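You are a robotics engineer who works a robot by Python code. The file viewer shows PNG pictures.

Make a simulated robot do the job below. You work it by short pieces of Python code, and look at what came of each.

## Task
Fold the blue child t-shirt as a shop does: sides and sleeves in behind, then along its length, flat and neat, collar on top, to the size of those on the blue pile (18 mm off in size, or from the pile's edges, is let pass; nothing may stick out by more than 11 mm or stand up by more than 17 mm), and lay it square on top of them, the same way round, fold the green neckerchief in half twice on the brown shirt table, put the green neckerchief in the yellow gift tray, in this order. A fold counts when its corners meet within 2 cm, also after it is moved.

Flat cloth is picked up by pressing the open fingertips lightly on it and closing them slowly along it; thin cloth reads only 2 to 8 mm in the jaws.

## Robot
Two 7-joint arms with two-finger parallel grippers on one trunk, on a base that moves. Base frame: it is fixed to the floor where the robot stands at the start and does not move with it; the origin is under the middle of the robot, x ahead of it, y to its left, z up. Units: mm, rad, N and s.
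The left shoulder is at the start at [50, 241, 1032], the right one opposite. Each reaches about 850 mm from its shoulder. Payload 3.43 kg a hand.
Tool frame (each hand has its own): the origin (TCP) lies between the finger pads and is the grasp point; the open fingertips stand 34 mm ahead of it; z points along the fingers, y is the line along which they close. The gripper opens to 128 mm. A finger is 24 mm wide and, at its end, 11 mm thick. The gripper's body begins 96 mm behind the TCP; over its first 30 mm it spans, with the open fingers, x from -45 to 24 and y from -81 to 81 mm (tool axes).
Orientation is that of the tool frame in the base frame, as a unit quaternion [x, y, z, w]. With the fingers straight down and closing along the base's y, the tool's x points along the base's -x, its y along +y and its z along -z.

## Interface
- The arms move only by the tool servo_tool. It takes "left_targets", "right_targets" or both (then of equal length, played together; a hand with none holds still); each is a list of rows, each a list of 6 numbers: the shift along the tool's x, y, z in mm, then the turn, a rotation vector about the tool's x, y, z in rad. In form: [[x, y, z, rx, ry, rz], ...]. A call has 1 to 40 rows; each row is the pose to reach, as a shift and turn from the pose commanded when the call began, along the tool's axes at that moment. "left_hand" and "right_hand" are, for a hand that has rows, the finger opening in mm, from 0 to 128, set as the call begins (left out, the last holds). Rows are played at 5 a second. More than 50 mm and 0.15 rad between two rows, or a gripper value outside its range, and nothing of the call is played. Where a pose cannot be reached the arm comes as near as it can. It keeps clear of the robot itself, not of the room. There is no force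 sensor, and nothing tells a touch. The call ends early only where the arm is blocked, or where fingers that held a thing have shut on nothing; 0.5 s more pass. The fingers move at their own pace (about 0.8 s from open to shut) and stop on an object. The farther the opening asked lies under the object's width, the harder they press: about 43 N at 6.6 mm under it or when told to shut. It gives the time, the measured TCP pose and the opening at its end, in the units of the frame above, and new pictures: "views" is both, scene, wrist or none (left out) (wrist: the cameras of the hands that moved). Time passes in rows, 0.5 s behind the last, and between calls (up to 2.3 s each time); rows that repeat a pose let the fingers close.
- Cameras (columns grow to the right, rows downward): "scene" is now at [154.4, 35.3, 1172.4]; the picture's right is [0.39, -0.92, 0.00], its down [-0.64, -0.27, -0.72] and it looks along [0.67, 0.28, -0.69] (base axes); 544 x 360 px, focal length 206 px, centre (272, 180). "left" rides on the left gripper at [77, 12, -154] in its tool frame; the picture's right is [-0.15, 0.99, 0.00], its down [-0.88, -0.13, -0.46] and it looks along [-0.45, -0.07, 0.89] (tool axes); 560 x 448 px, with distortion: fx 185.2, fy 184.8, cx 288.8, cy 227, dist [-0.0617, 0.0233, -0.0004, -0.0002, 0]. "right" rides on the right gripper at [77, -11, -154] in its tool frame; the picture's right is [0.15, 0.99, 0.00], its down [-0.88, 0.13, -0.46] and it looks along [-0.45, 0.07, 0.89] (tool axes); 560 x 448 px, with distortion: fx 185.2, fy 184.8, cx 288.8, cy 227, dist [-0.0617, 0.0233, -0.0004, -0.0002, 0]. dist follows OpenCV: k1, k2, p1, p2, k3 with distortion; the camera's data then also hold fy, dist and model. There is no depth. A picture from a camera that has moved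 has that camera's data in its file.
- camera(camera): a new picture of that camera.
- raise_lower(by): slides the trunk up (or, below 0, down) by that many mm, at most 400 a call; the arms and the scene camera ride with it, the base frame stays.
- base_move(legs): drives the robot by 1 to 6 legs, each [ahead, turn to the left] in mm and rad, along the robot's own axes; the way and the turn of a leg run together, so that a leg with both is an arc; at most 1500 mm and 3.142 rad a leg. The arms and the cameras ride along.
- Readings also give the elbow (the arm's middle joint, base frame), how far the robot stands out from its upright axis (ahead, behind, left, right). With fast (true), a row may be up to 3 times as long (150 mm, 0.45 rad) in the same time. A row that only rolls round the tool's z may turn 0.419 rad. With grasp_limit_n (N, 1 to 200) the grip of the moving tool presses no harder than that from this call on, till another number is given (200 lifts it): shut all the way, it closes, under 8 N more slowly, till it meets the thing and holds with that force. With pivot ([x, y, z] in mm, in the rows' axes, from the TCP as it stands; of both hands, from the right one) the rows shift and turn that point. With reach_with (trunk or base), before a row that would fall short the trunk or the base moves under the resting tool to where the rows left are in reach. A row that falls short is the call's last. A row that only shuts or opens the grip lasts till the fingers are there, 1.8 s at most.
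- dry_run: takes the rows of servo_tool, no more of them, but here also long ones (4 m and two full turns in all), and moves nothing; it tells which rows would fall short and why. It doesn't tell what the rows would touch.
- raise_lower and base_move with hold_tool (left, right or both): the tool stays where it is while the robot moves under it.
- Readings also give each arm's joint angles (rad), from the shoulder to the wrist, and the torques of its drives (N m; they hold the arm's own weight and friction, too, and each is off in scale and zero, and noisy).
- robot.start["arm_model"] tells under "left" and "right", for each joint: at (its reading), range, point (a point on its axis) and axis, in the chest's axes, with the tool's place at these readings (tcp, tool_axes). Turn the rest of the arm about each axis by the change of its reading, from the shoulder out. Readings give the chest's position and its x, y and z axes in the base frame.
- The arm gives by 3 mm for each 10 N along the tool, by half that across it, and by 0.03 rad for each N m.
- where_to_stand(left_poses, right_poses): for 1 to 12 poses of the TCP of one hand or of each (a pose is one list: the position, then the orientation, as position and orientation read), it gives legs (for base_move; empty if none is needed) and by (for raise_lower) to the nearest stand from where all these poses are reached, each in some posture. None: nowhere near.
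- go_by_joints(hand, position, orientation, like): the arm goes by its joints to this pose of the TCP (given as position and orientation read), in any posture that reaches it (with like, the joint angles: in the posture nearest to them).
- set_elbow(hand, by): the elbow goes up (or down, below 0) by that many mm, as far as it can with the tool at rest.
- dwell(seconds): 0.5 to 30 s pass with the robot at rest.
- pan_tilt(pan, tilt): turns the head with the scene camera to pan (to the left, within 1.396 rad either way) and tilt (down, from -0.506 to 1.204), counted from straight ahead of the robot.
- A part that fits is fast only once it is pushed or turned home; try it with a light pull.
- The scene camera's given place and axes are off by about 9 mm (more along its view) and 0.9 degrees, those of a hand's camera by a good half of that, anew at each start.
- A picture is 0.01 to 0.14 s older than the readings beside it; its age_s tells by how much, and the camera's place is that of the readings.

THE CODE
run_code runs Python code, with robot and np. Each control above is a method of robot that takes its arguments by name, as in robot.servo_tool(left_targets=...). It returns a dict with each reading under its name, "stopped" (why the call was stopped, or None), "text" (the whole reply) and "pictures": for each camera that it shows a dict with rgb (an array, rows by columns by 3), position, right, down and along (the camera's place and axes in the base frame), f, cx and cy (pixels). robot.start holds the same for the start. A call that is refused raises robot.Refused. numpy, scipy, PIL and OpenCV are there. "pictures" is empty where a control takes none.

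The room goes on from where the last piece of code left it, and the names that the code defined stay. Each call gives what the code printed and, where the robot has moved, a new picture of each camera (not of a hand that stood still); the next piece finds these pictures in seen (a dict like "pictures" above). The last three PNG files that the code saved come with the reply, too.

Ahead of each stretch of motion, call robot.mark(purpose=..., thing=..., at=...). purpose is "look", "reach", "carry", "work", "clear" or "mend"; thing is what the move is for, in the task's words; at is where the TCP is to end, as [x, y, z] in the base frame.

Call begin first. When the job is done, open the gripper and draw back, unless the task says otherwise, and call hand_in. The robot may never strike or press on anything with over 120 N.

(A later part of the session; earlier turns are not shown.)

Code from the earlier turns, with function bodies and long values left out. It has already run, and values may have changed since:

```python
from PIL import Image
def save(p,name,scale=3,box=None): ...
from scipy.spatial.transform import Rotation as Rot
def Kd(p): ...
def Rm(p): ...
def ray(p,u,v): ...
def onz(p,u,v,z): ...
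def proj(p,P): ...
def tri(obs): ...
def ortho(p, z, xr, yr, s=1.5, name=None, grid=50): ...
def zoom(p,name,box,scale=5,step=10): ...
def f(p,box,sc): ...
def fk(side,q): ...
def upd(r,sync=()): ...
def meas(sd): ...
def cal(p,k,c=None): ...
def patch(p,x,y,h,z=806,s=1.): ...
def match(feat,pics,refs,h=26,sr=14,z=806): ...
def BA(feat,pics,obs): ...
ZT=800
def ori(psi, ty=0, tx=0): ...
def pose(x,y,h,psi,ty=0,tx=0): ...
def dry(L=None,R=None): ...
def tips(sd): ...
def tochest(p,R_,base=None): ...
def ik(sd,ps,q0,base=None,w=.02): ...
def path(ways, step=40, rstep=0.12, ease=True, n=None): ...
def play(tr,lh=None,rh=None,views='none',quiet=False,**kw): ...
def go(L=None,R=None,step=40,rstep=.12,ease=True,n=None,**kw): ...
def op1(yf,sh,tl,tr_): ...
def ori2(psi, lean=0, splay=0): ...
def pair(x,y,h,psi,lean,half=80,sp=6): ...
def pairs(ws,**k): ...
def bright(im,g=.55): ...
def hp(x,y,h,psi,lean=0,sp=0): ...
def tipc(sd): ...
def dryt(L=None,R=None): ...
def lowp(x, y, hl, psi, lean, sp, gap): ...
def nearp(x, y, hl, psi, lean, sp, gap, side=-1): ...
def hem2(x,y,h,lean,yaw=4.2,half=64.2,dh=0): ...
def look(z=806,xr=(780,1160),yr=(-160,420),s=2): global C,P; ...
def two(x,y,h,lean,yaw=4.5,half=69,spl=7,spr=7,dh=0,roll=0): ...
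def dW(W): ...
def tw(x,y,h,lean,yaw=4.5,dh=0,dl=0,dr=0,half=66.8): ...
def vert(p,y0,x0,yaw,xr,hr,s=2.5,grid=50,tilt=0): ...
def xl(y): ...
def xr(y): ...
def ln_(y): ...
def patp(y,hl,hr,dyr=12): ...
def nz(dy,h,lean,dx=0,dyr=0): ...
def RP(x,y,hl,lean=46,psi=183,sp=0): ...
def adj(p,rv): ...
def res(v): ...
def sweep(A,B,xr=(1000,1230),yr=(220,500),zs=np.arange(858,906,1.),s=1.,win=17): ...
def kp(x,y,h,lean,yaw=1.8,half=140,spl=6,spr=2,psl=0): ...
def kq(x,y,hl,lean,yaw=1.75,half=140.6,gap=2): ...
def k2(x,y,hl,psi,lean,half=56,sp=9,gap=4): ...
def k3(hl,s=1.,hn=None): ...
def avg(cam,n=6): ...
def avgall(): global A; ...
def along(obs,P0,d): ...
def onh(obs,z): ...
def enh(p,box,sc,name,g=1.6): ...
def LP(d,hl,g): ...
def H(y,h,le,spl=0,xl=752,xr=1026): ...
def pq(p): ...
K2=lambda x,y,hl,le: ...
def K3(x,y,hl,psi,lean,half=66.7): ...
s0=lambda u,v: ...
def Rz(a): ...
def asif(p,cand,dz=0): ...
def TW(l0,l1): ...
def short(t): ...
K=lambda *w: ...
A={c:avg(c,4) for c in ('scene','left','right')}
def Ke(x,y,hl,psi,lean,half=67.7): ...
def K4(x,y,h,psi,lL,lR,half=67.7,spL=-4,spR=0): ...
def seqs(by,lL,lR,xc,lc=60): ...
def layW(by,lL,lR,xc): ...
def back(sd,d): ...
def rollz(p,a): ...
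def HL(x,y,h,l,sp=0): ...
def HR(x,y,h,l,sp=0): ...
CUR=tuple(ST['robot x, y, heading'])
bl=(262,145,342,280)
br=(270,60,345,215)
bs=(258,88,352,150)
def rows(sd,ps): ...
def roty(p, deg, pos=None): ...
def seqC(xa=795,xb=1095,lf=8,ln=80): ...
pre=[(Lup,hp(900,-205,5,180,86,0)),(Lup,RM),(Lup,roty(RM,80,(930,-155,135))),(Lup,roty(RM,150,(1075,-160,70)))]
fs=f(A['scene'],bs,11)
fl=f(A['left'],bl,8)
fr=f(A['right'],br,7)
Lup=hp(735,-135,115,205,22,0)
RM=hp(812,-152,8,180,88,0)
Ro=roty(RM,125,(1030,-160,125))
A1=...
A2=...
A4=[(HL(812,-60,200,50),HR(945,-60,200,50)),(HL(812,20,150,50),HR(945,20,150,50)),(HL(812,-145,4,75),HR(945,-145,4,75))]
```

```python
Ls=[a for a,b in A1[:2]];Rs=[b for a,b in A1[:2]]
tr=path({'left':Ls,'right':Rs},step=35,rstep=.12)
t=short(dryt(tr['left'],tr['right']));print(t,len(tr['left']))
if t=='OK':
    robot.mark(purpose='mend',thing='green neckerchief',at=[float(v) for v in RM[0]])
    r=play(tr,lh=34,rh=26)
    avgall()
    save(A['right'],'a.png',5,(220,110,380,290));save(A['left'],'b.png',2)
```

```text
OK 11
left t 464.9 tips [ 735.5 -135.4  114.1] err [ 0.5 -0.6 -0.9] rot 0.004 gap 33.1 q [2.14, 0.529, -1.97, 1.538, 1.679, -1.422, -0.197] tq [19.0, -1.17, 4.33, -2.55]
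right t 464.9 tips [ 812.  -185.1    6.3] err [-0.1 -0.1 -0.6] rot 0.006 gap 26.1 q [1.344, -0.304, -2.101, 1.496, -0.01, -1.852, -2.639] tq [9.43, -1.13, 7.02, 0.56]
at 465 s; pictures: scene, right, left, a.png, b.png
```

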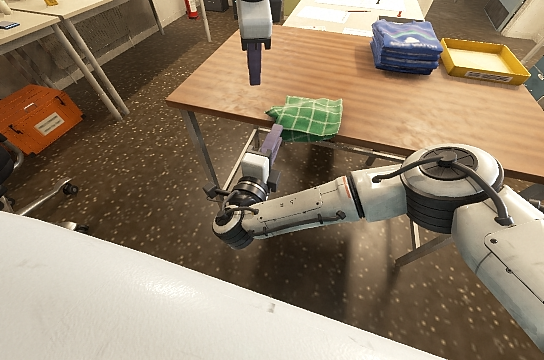

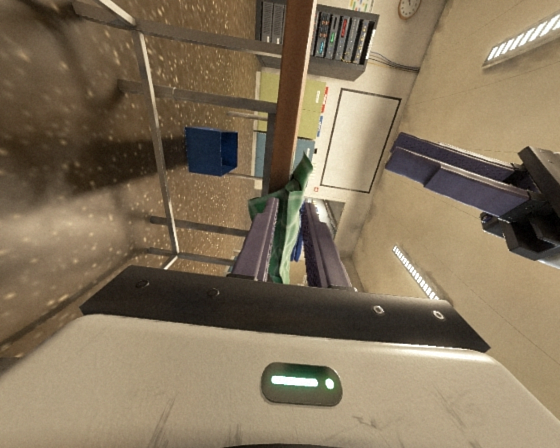

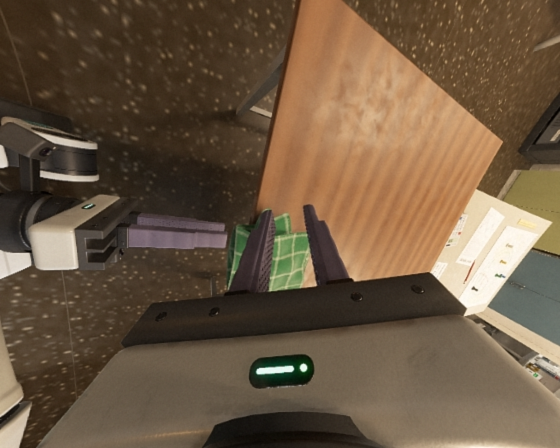

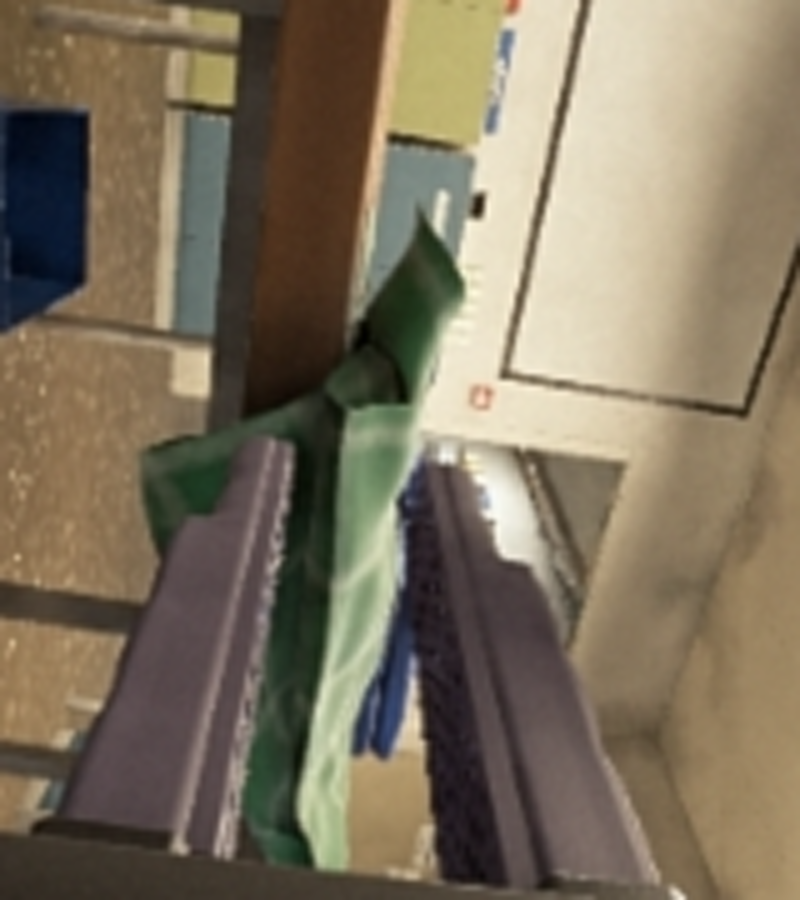

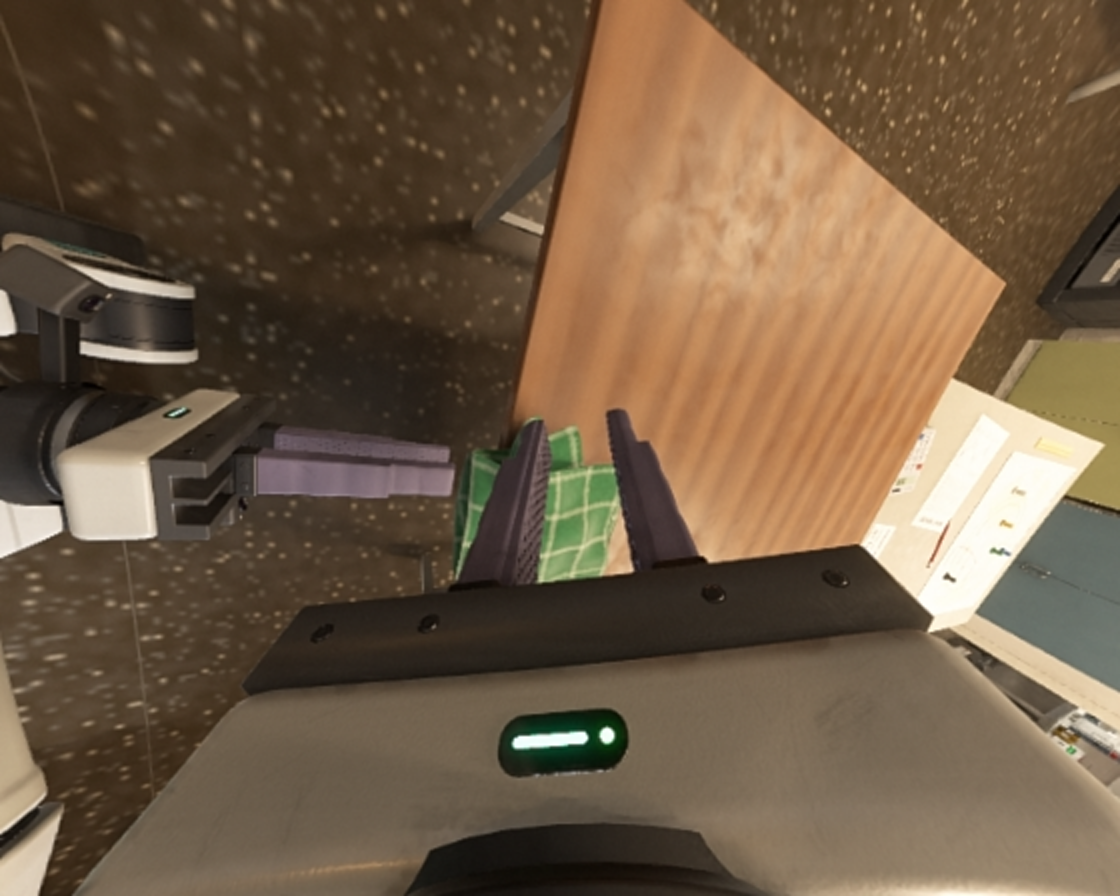

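```python
robot.mark(purpose='mend',thing='green neckerchief',at=[float(v) for v in RM[0]])
r=play({'right':[hp(812,y,h,180,88,0) for y,h in ((-174,6),(-162,6.5),(-154,8),(-151,9))]})
RM=hp(812,-151,8,180,88,0)
r=play({'right':[RM]*3},rh=0,grasp_limit_n=20)
avgall()
save(A['right'],'a.png',5,(220,110,380,290));save(A['left'],'b.png',6,(170,180,340,300))
```

```text
right t 466.0 tips [ 812.8 -150.5    8.1] err [ 0.7  0.5 -0.8] rot 0.006 gap 26.1 q [1.361, -0.283, -2.094, 1.415, -0.007, -1.745, -2.642] tq [10.7, -0.92, 6.89, 0.26]
right t 468.6 tips [ 812.7 -150.7    7.1] err [ 0.7  0.3 -0.8] rot 0.005 gap 2.0 q [1.36, -0.284, -2.096, 1.414, -0.009, -1.745, -2.641] tq [10.4, -1.25, 6.73, -0.02]
at 469 s; pictures: scene, right, a.png, b.png
```

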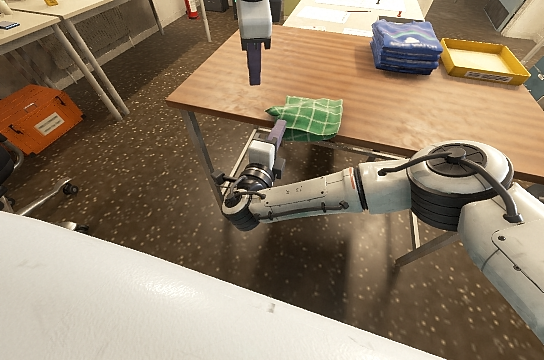

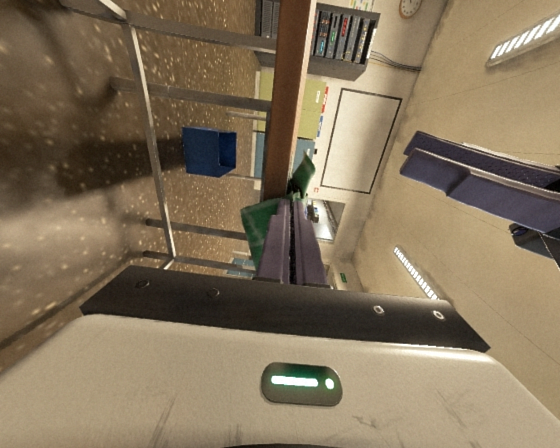

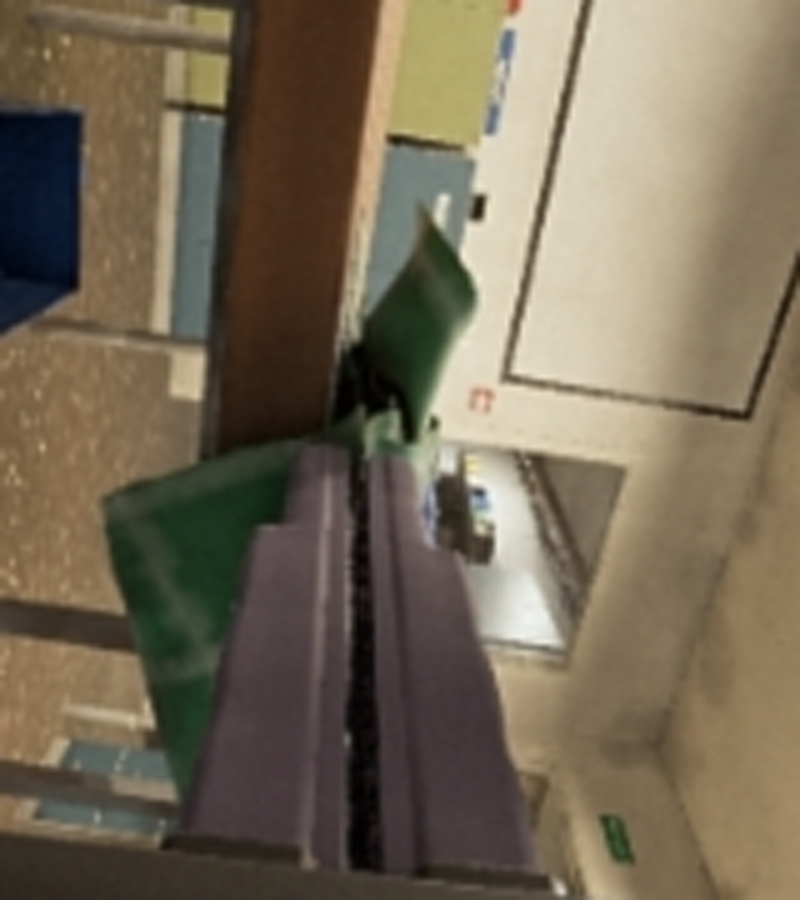

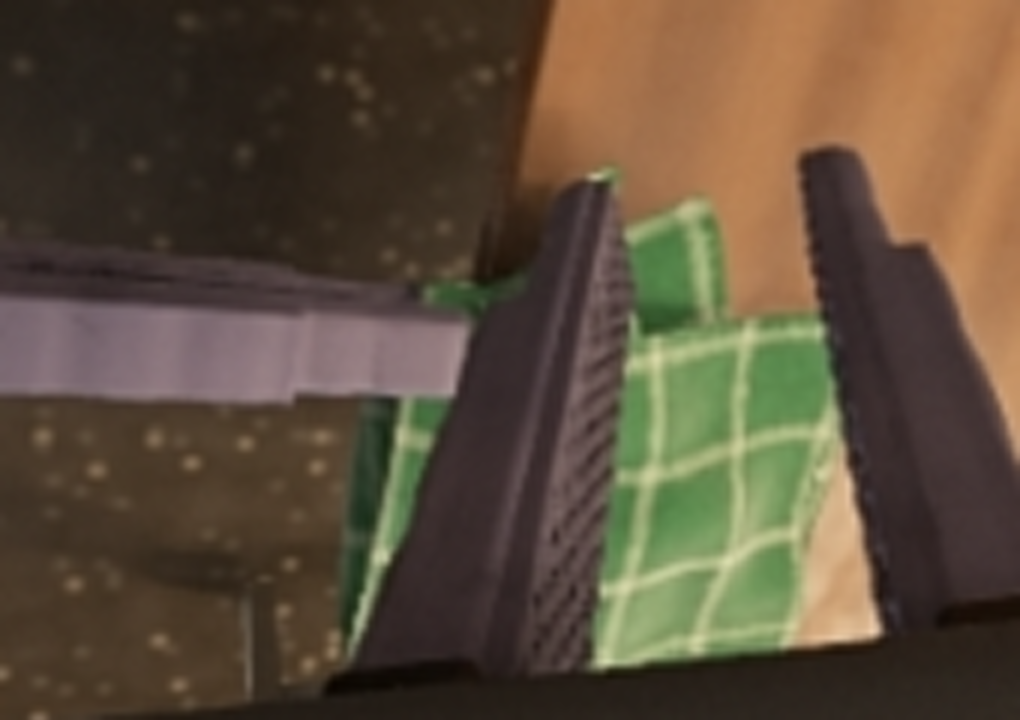

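```python
def book(a,y=None,rad=None):
    rad=rad or (143-8*min(1,a/40));y=y if y is not None else -151+14*min(1,a/60)
    return roty(RM,a*.95,(955-rad*np.cos(np.radians(a)),y,8+rad*np.sin(np.radians(a))))
Rs=[book(a) for a in (15,30,50,70,90,110,130,145)]
tr=path({'right':Rs},step=24,rstep=.13)
t=short(dryt(None,tr['right']));print(t,len(tr['right']))
if t=='OK':
    robot.mark(purpose='mend',thing='green neckerchief',at=[float(v) for v in Rs[-1][0]])
    r=play(tr)
    avgall()
    Image.fromarray(np.hstack([ortho(A[c],ZT+2,(720,1120),(-220,60),2.2,None,20) for c in ('scene','left','right')])).save('a.png')
    save(A['scene'],'b.png',7,(250,60,410,170))
```

```text
OK 20
right t 473.2 tips [1065.9 -137.4   84.3] err [ 0.4 -0.4 -1.1] rot 0.004 gap 2.0 q [0.916, 0.716, -1.436, 2.173, -0.593, -1.393, -0.754] tq [9.04, 0.8, 7.25, 3.28]
at 473 s; pictures: scene, right, a.png, b.png
```

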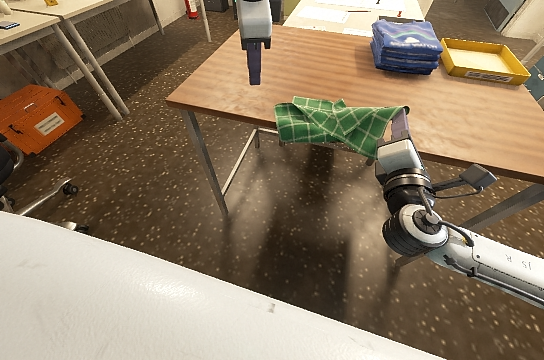

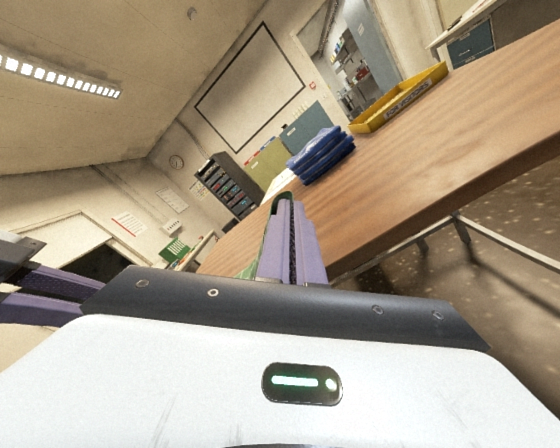

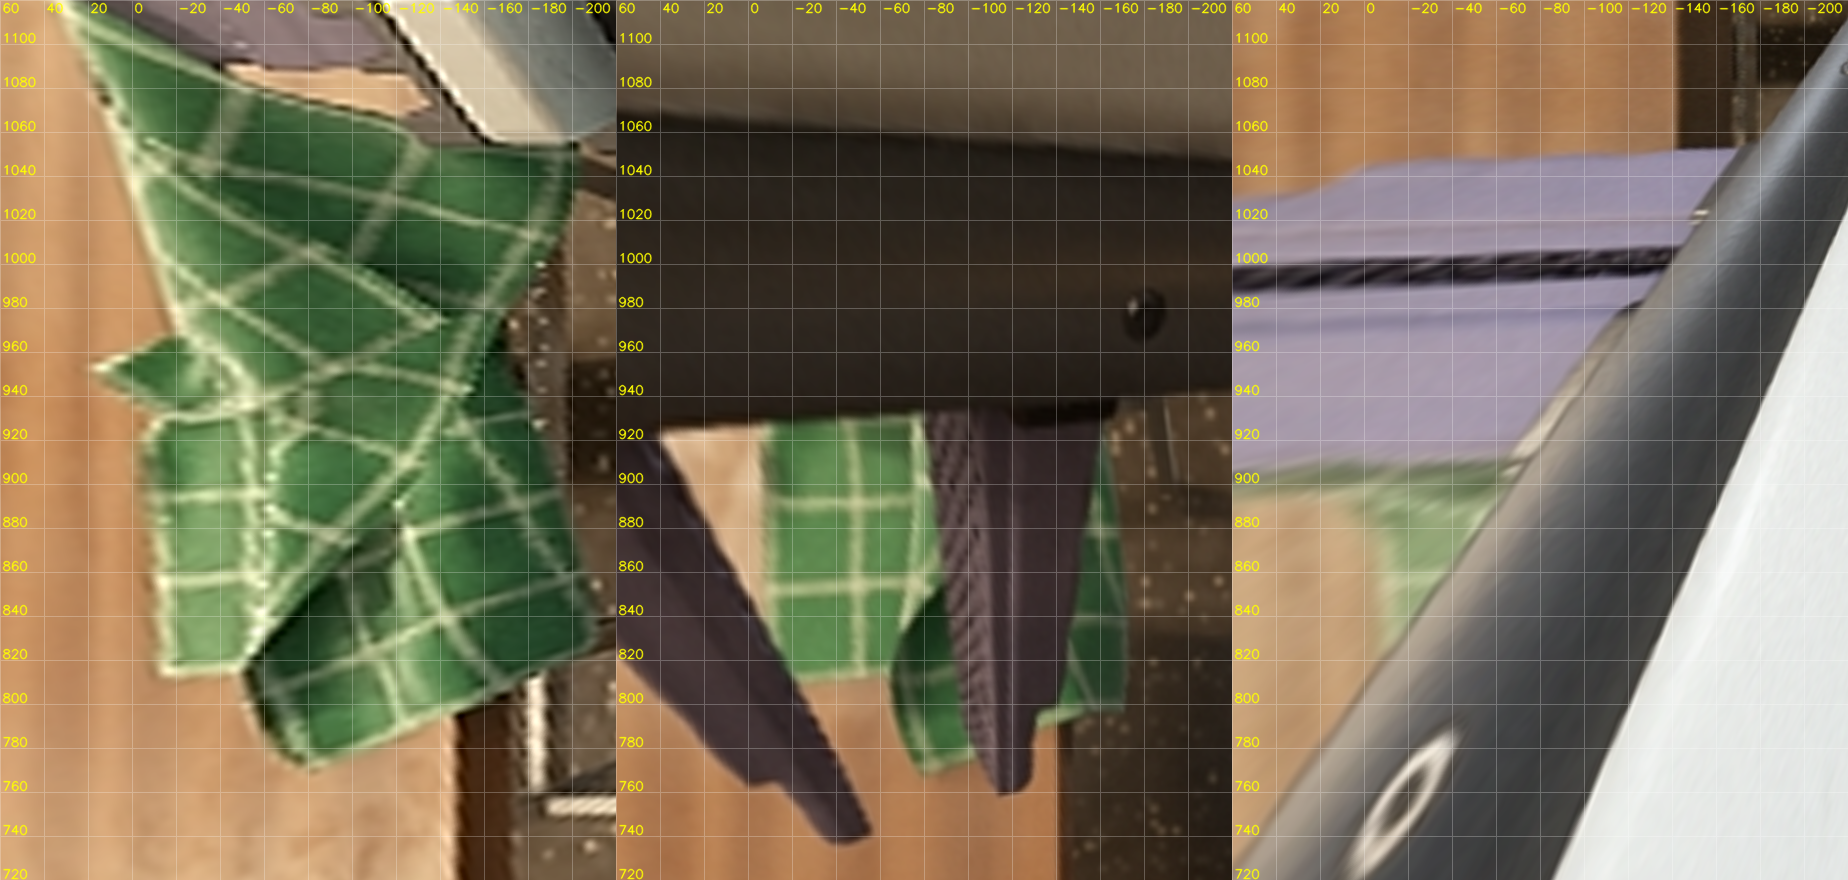

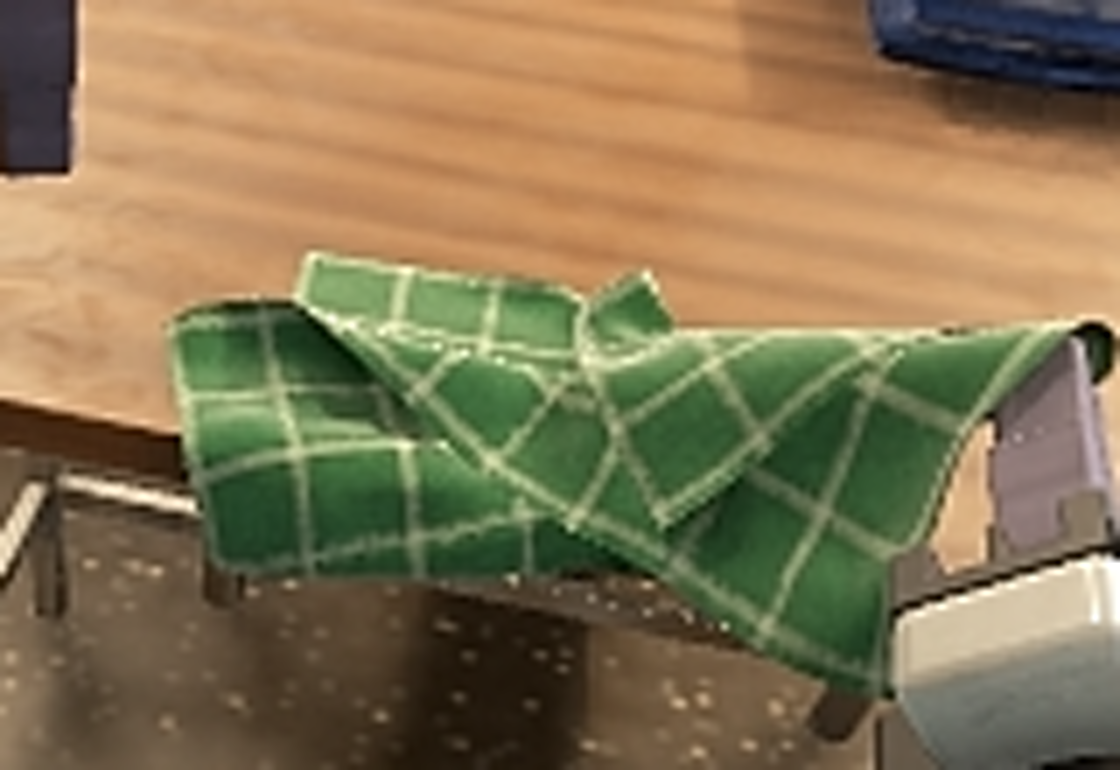

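```python
Image.fromarray(np.hstack([ortho(A[c],ZT+2,(740,880),(-180,20),4.5,None,10) for c in ('scene','left')])).save('a.png')
bl=(215,195,335,295);enh(A['left'],bl,9,'b.png',1.0)
```

```text
at 473 s; pictures: a.png, b.png
```

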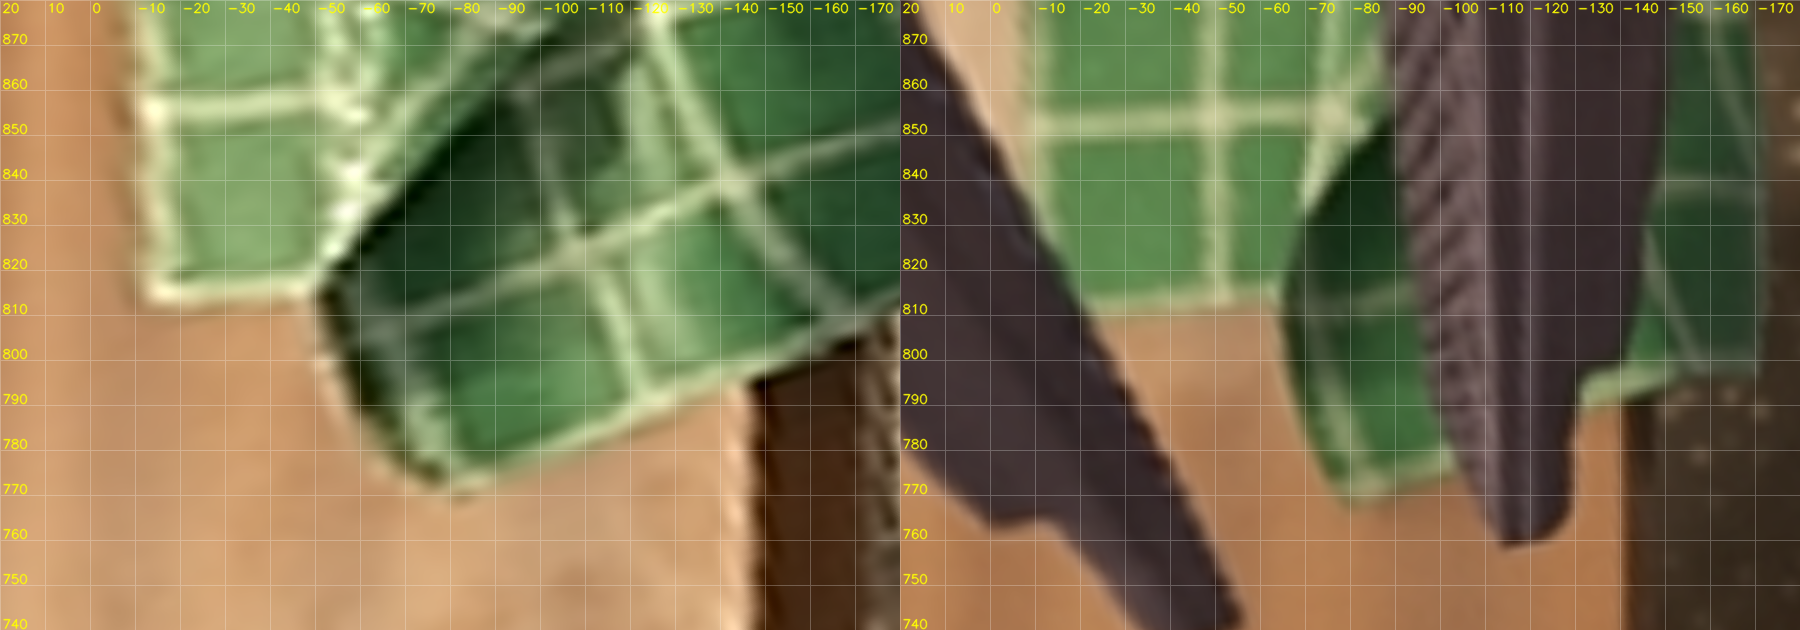

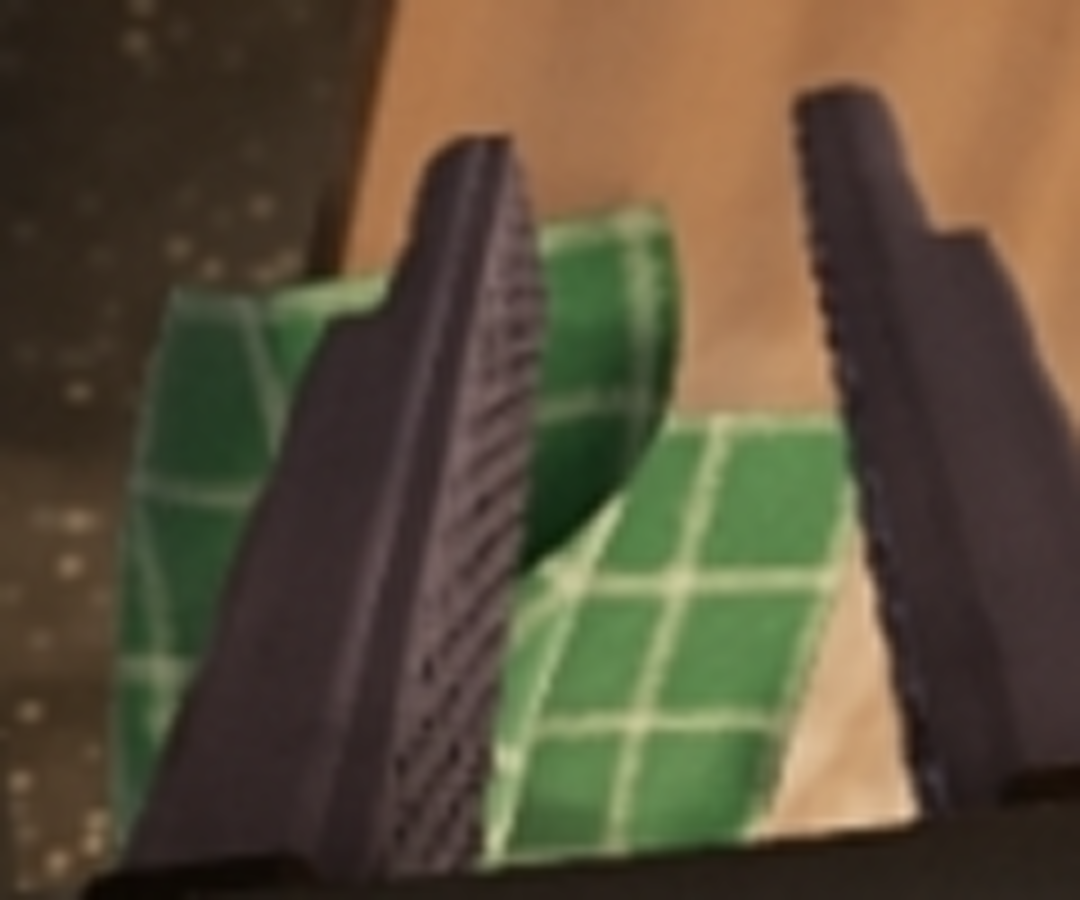

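```python
def SL(x,yc,hl,lean=24): return lowp(x,yc+12,hl,186,lean,0,4)
Ls=[SL(778,-98,30),SL(785,-93,6),SL(785,-92,-1)]
L2=[SL(787,-50,-1),SL(788,-22,-1,26)]
t=short(dryt(Ls+L2+[SL(789,0,-1,30)]));print(t)
if t=='OK':
    robot.mark(purpose='mend',thing='green neckerchief',at=[float(v) for v in L2[-1][0]])
    r=go(Ls,step=16,lh=4)
    r=go(L2,step=8)
    avgall()
    Image.fromarray(np.hstack([ortho(A[c],ZT+2,(740,980),(-200,40),3.5,None,20) for c in ('scene','left')])).save('a.png')
```

```text
OK
left t 476.0 tips [785.7 -79.9   6.4] err [0.7 0.1 2.2] rot 0.004 gap 3.5 q [1.904, 0.428, -2.019, 1.417, 1.541, -1.117, -0.457] tq [17.05, -0.76, 3.1, -1.98]
left t 478.4 tips [788.2 -10.4   6.7] err [ 0.2 -0.3  2. ] rot 0.004 gap 3.5 q [1.792, 0.279, -1.958, 1.031, 1.573, -1.107, -0.677] tq [20.1, -1.02, 2.97, -1.56]
at 479 s; pictures: scene, left, a.png
```

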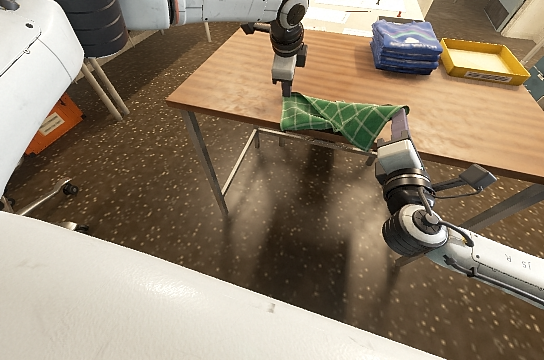

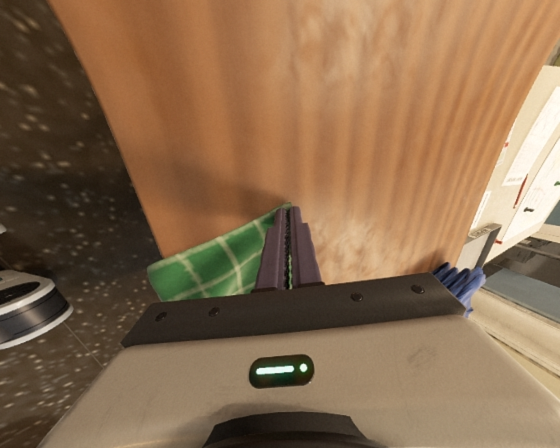

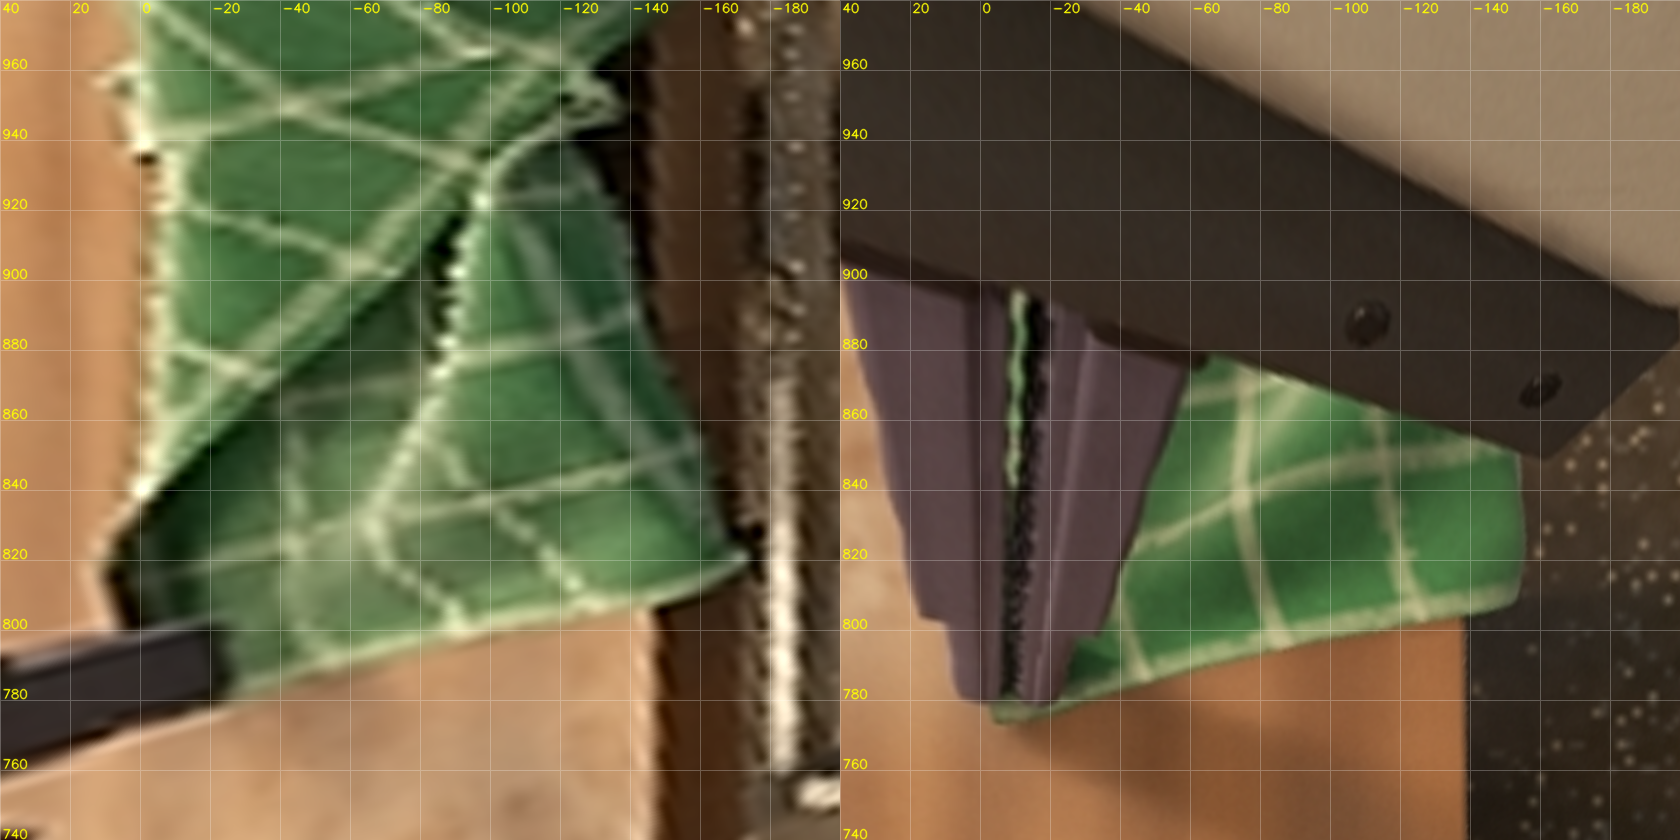

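```python
bs=(272,85,392,160);bl=(135,195,295,310)
enh(A['scene'],bs,10,'a.png',0.9);enh(A['left'],bl,7,'b.png',1.0)
fs=f(A['scene'],bs,10);fl=f(A['left'],bl,7)
```

```text
at 479 s; pictures: a.png, b.png
```

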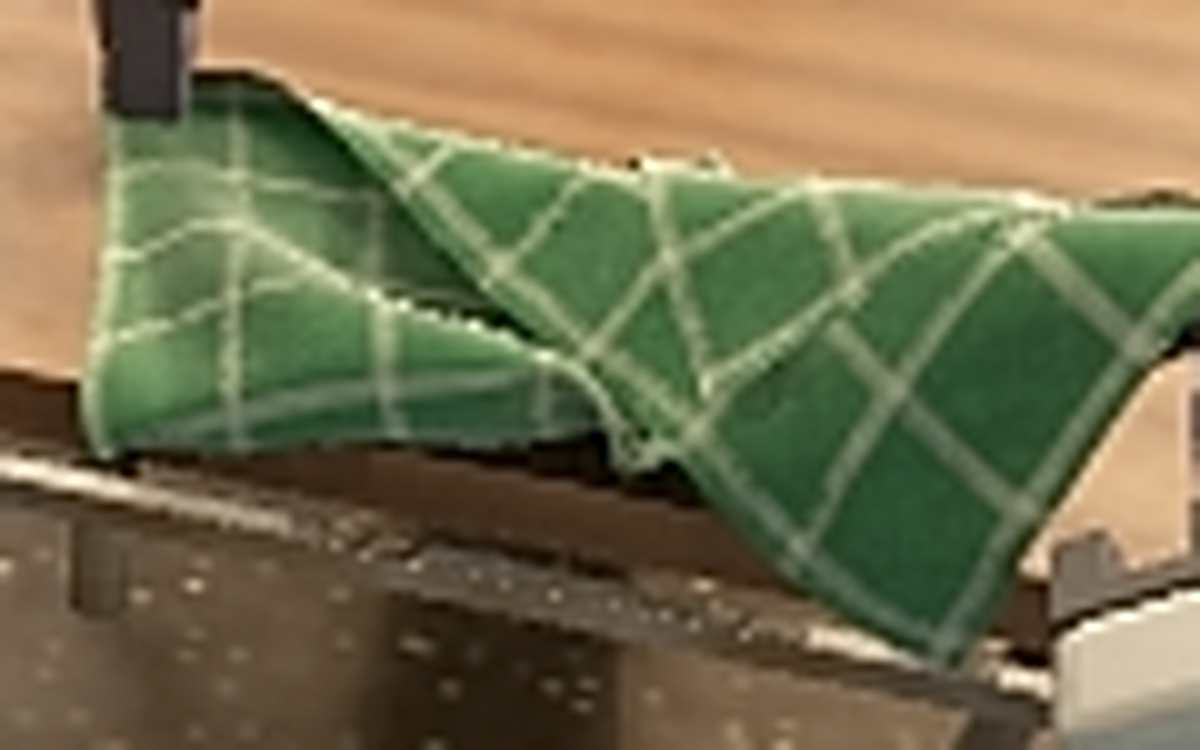

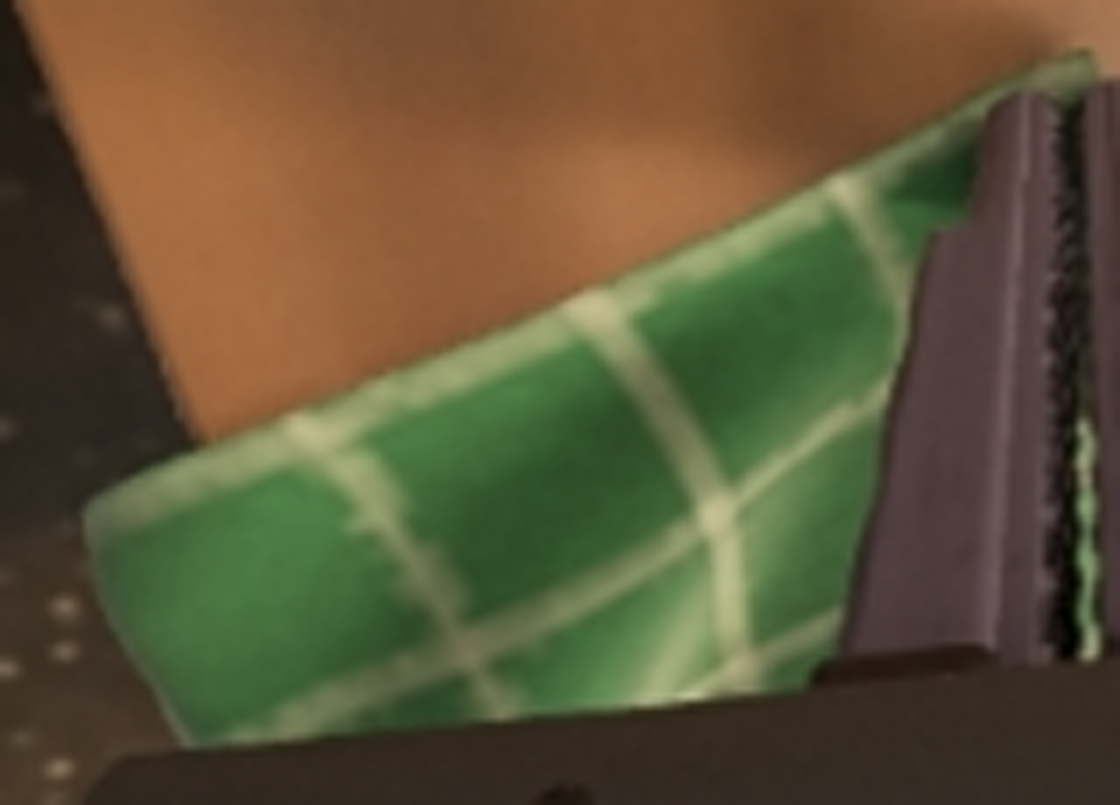

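```python
Ls=[SL(788,-24,25,27),hp(790,-90,75,184,45,0),hp(815,-180,45,180,70,0),hp(826,-182,-2,180,86,0)]
tr=path({'left':Ls},step=32,rstep=.12)
t=short(dryt(tr['left']+[hp(826,-144,0,180,86,0)]));print(t,len(tr['left']))
if t=='OK':
    robot.mark(purpose='mend',thing='green neckerchief',at=[826,-178,800])
    r=play({'left':tr['left'][:2]},quiet=True) if False else None
    r=play(tr,lh=36,grasp_limit_n=30)
    avgall()
    bl=(250,150,340,290);enh(A['left'],bl,8,'a.png',0.8);enh(A['scene'],bs,10,'b.png',0.9)
```

```text
OK 11
left t 481.6 tips [ 826.7 -182.1   -2.5] err [ 0.7 -0.1 -0.6] rot 0.004 gap 36.3 q [1.457, 0.391, -2.307, 2.119, -0.305, -1.841, 0.62] tq [15.34, -1.09, 3.38, 0.69]
at 482 s; pictures: scene, left, a.png, b.png
```

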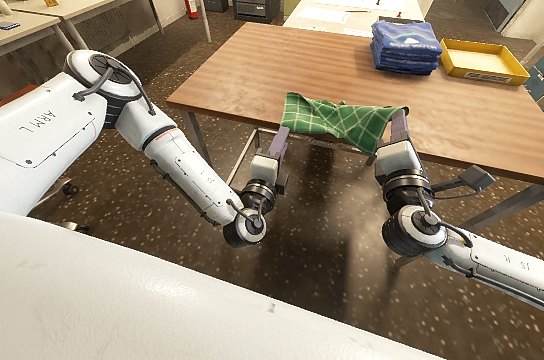

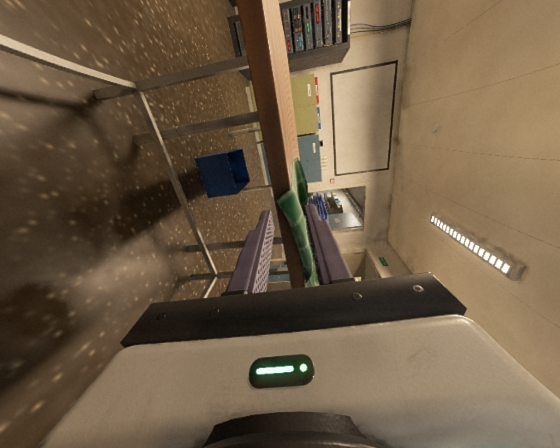

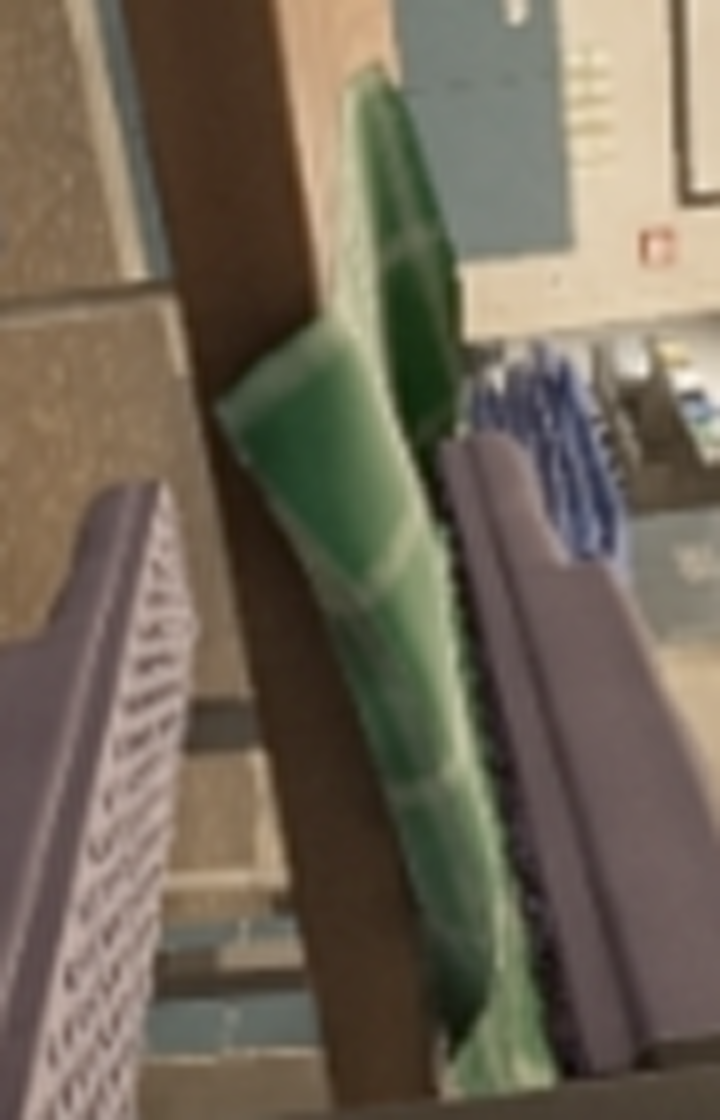

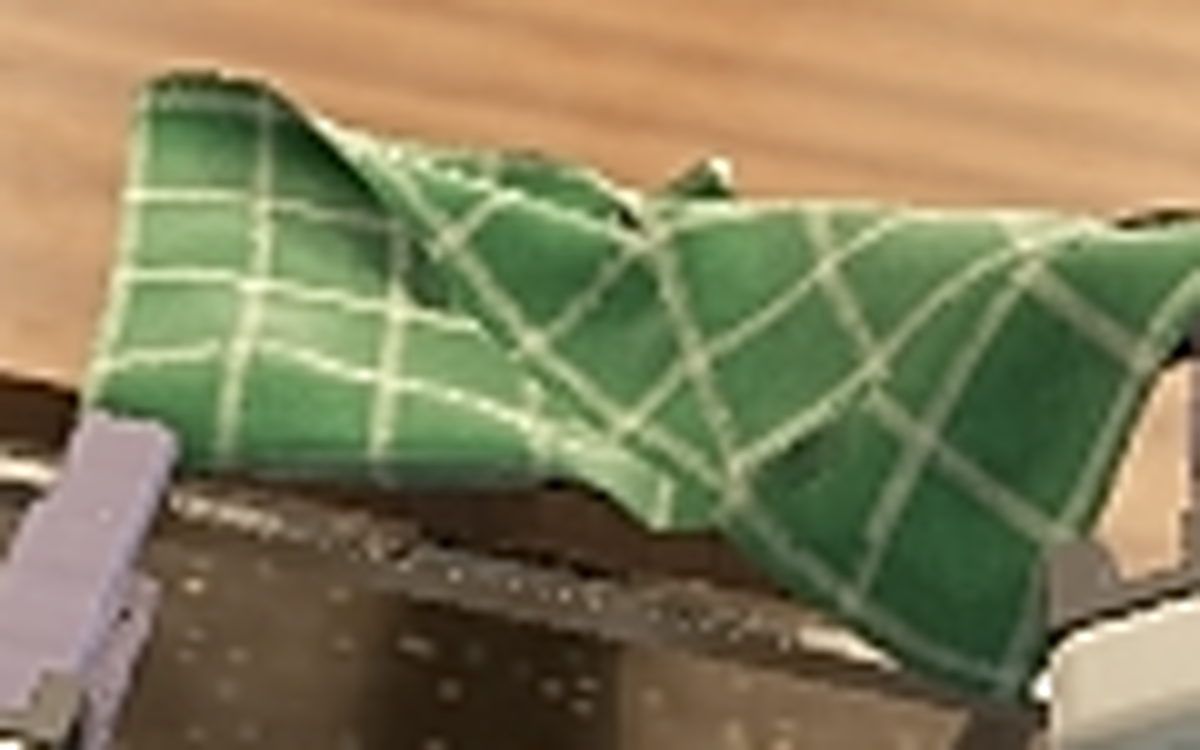

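```python
fs=f(A['scene'],bs,10);fl=f(A['left'],bl,8)
for nm,o in (('c x3',[fl(358,597),fs(228,465)]),('c x2',[fl(420,790),fs(382,470)]),('s1 edge',[fl(345,295),fs(100,368)])):
    X,e=tri(o);print(nm,(X-[0,0,ZT]).round(1),e)
for x in (808,811,814,817):
    o,r_=ray(*fl(218,405));print('tip if x',x,(o+r_*(x-o[0])/r_[0]-[0,0,ZT]).round(1))
for u,v in ((275,20),(320,290)):
    o,r_=ray(*fl(u,v));print('edge if y=-141:',(o+r_*(-141-o[1])/r_[1]-[0,0,ZT]).round(1))
print(onz(A['scene'],400,152,ZT))
Image.fromarray(ortho(A['scene'],ZT,(1080,1200),(-180,-100),6,None,10)).save('a.png')
```

```text
c x3 [ 849.5 -158.5   -1.3] [array([-0.6,  1.1]), array([-0.3, -0.5])]
c x2 [ 888.9 -155.3    4.3] [array([-0.4,  0.6]), array([-0.2, -0.3])]
s1 edge [ 807.6 -134.3    1.3] [array([-0.7,  1.5]), array([-0.5, -0.6])]
tip if x 808 [ 808.  -175.7  -13.7]
tip if x 811 [ 811.  -166.5  -15.4]
tip if x 814 [ 814.  -157.3  -17. ]
tip if x 817 [ 817.  -148.   -18.7]
edge if y=-141: [ 762.3 -141.    -1.3]
edge if y=-141: [ 802.7 -141.    -0.7]
[1108.9544 -156.6971  800.    ]
at 482 s; pictures: a.png
```

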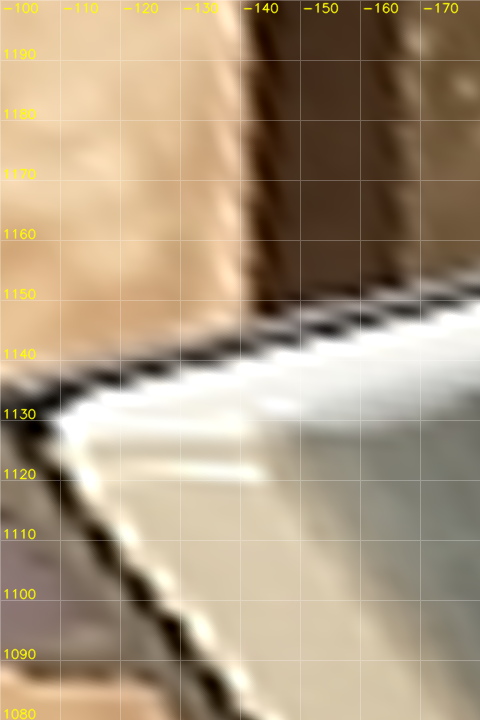

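```python
LM=hp(825,-147,-3,180,86,0)
robot.mark(purpose='mend',thing='green neckerchief',at=[float(v) for v in LM[0]])
r=play({'left':[hp(825,y,h,180,86,0) for y,h in ((-176,-5),(-163,-6),(-152,-6),(-147,-5))]})
r=play({'left':[LM]*3},lh=0,grasp_limit_n=20)
avgall()
enh(A['left'],bl,8,'a.png',0.8);enh(A['scene'],bs,10,'b.png',0.9)
```

```text
left t 482.9 tips [ 825.  -146.9   -5.2] err [ 0.   0.1 -0.3] rot 0.003 gap 36.3 q [1.379, 0.476, -2.164, 2.025, -0.367, -1.682, 0.517] tq [16.2, -0.54, 3.54, 0.72]
left t 484.0 tips [ 825.1 -146.9   -3.5] err [ 0.1  0.1 -0.5] rot 0.003 gap 21.4 q [1.382, 0.478, -2.162, 2.03, -0.363, -1.681, 0.515] tq [15.95, -0.56, 3.67, 0.88]
at 484 s; pictures: scene, left, a.png, b.png
```

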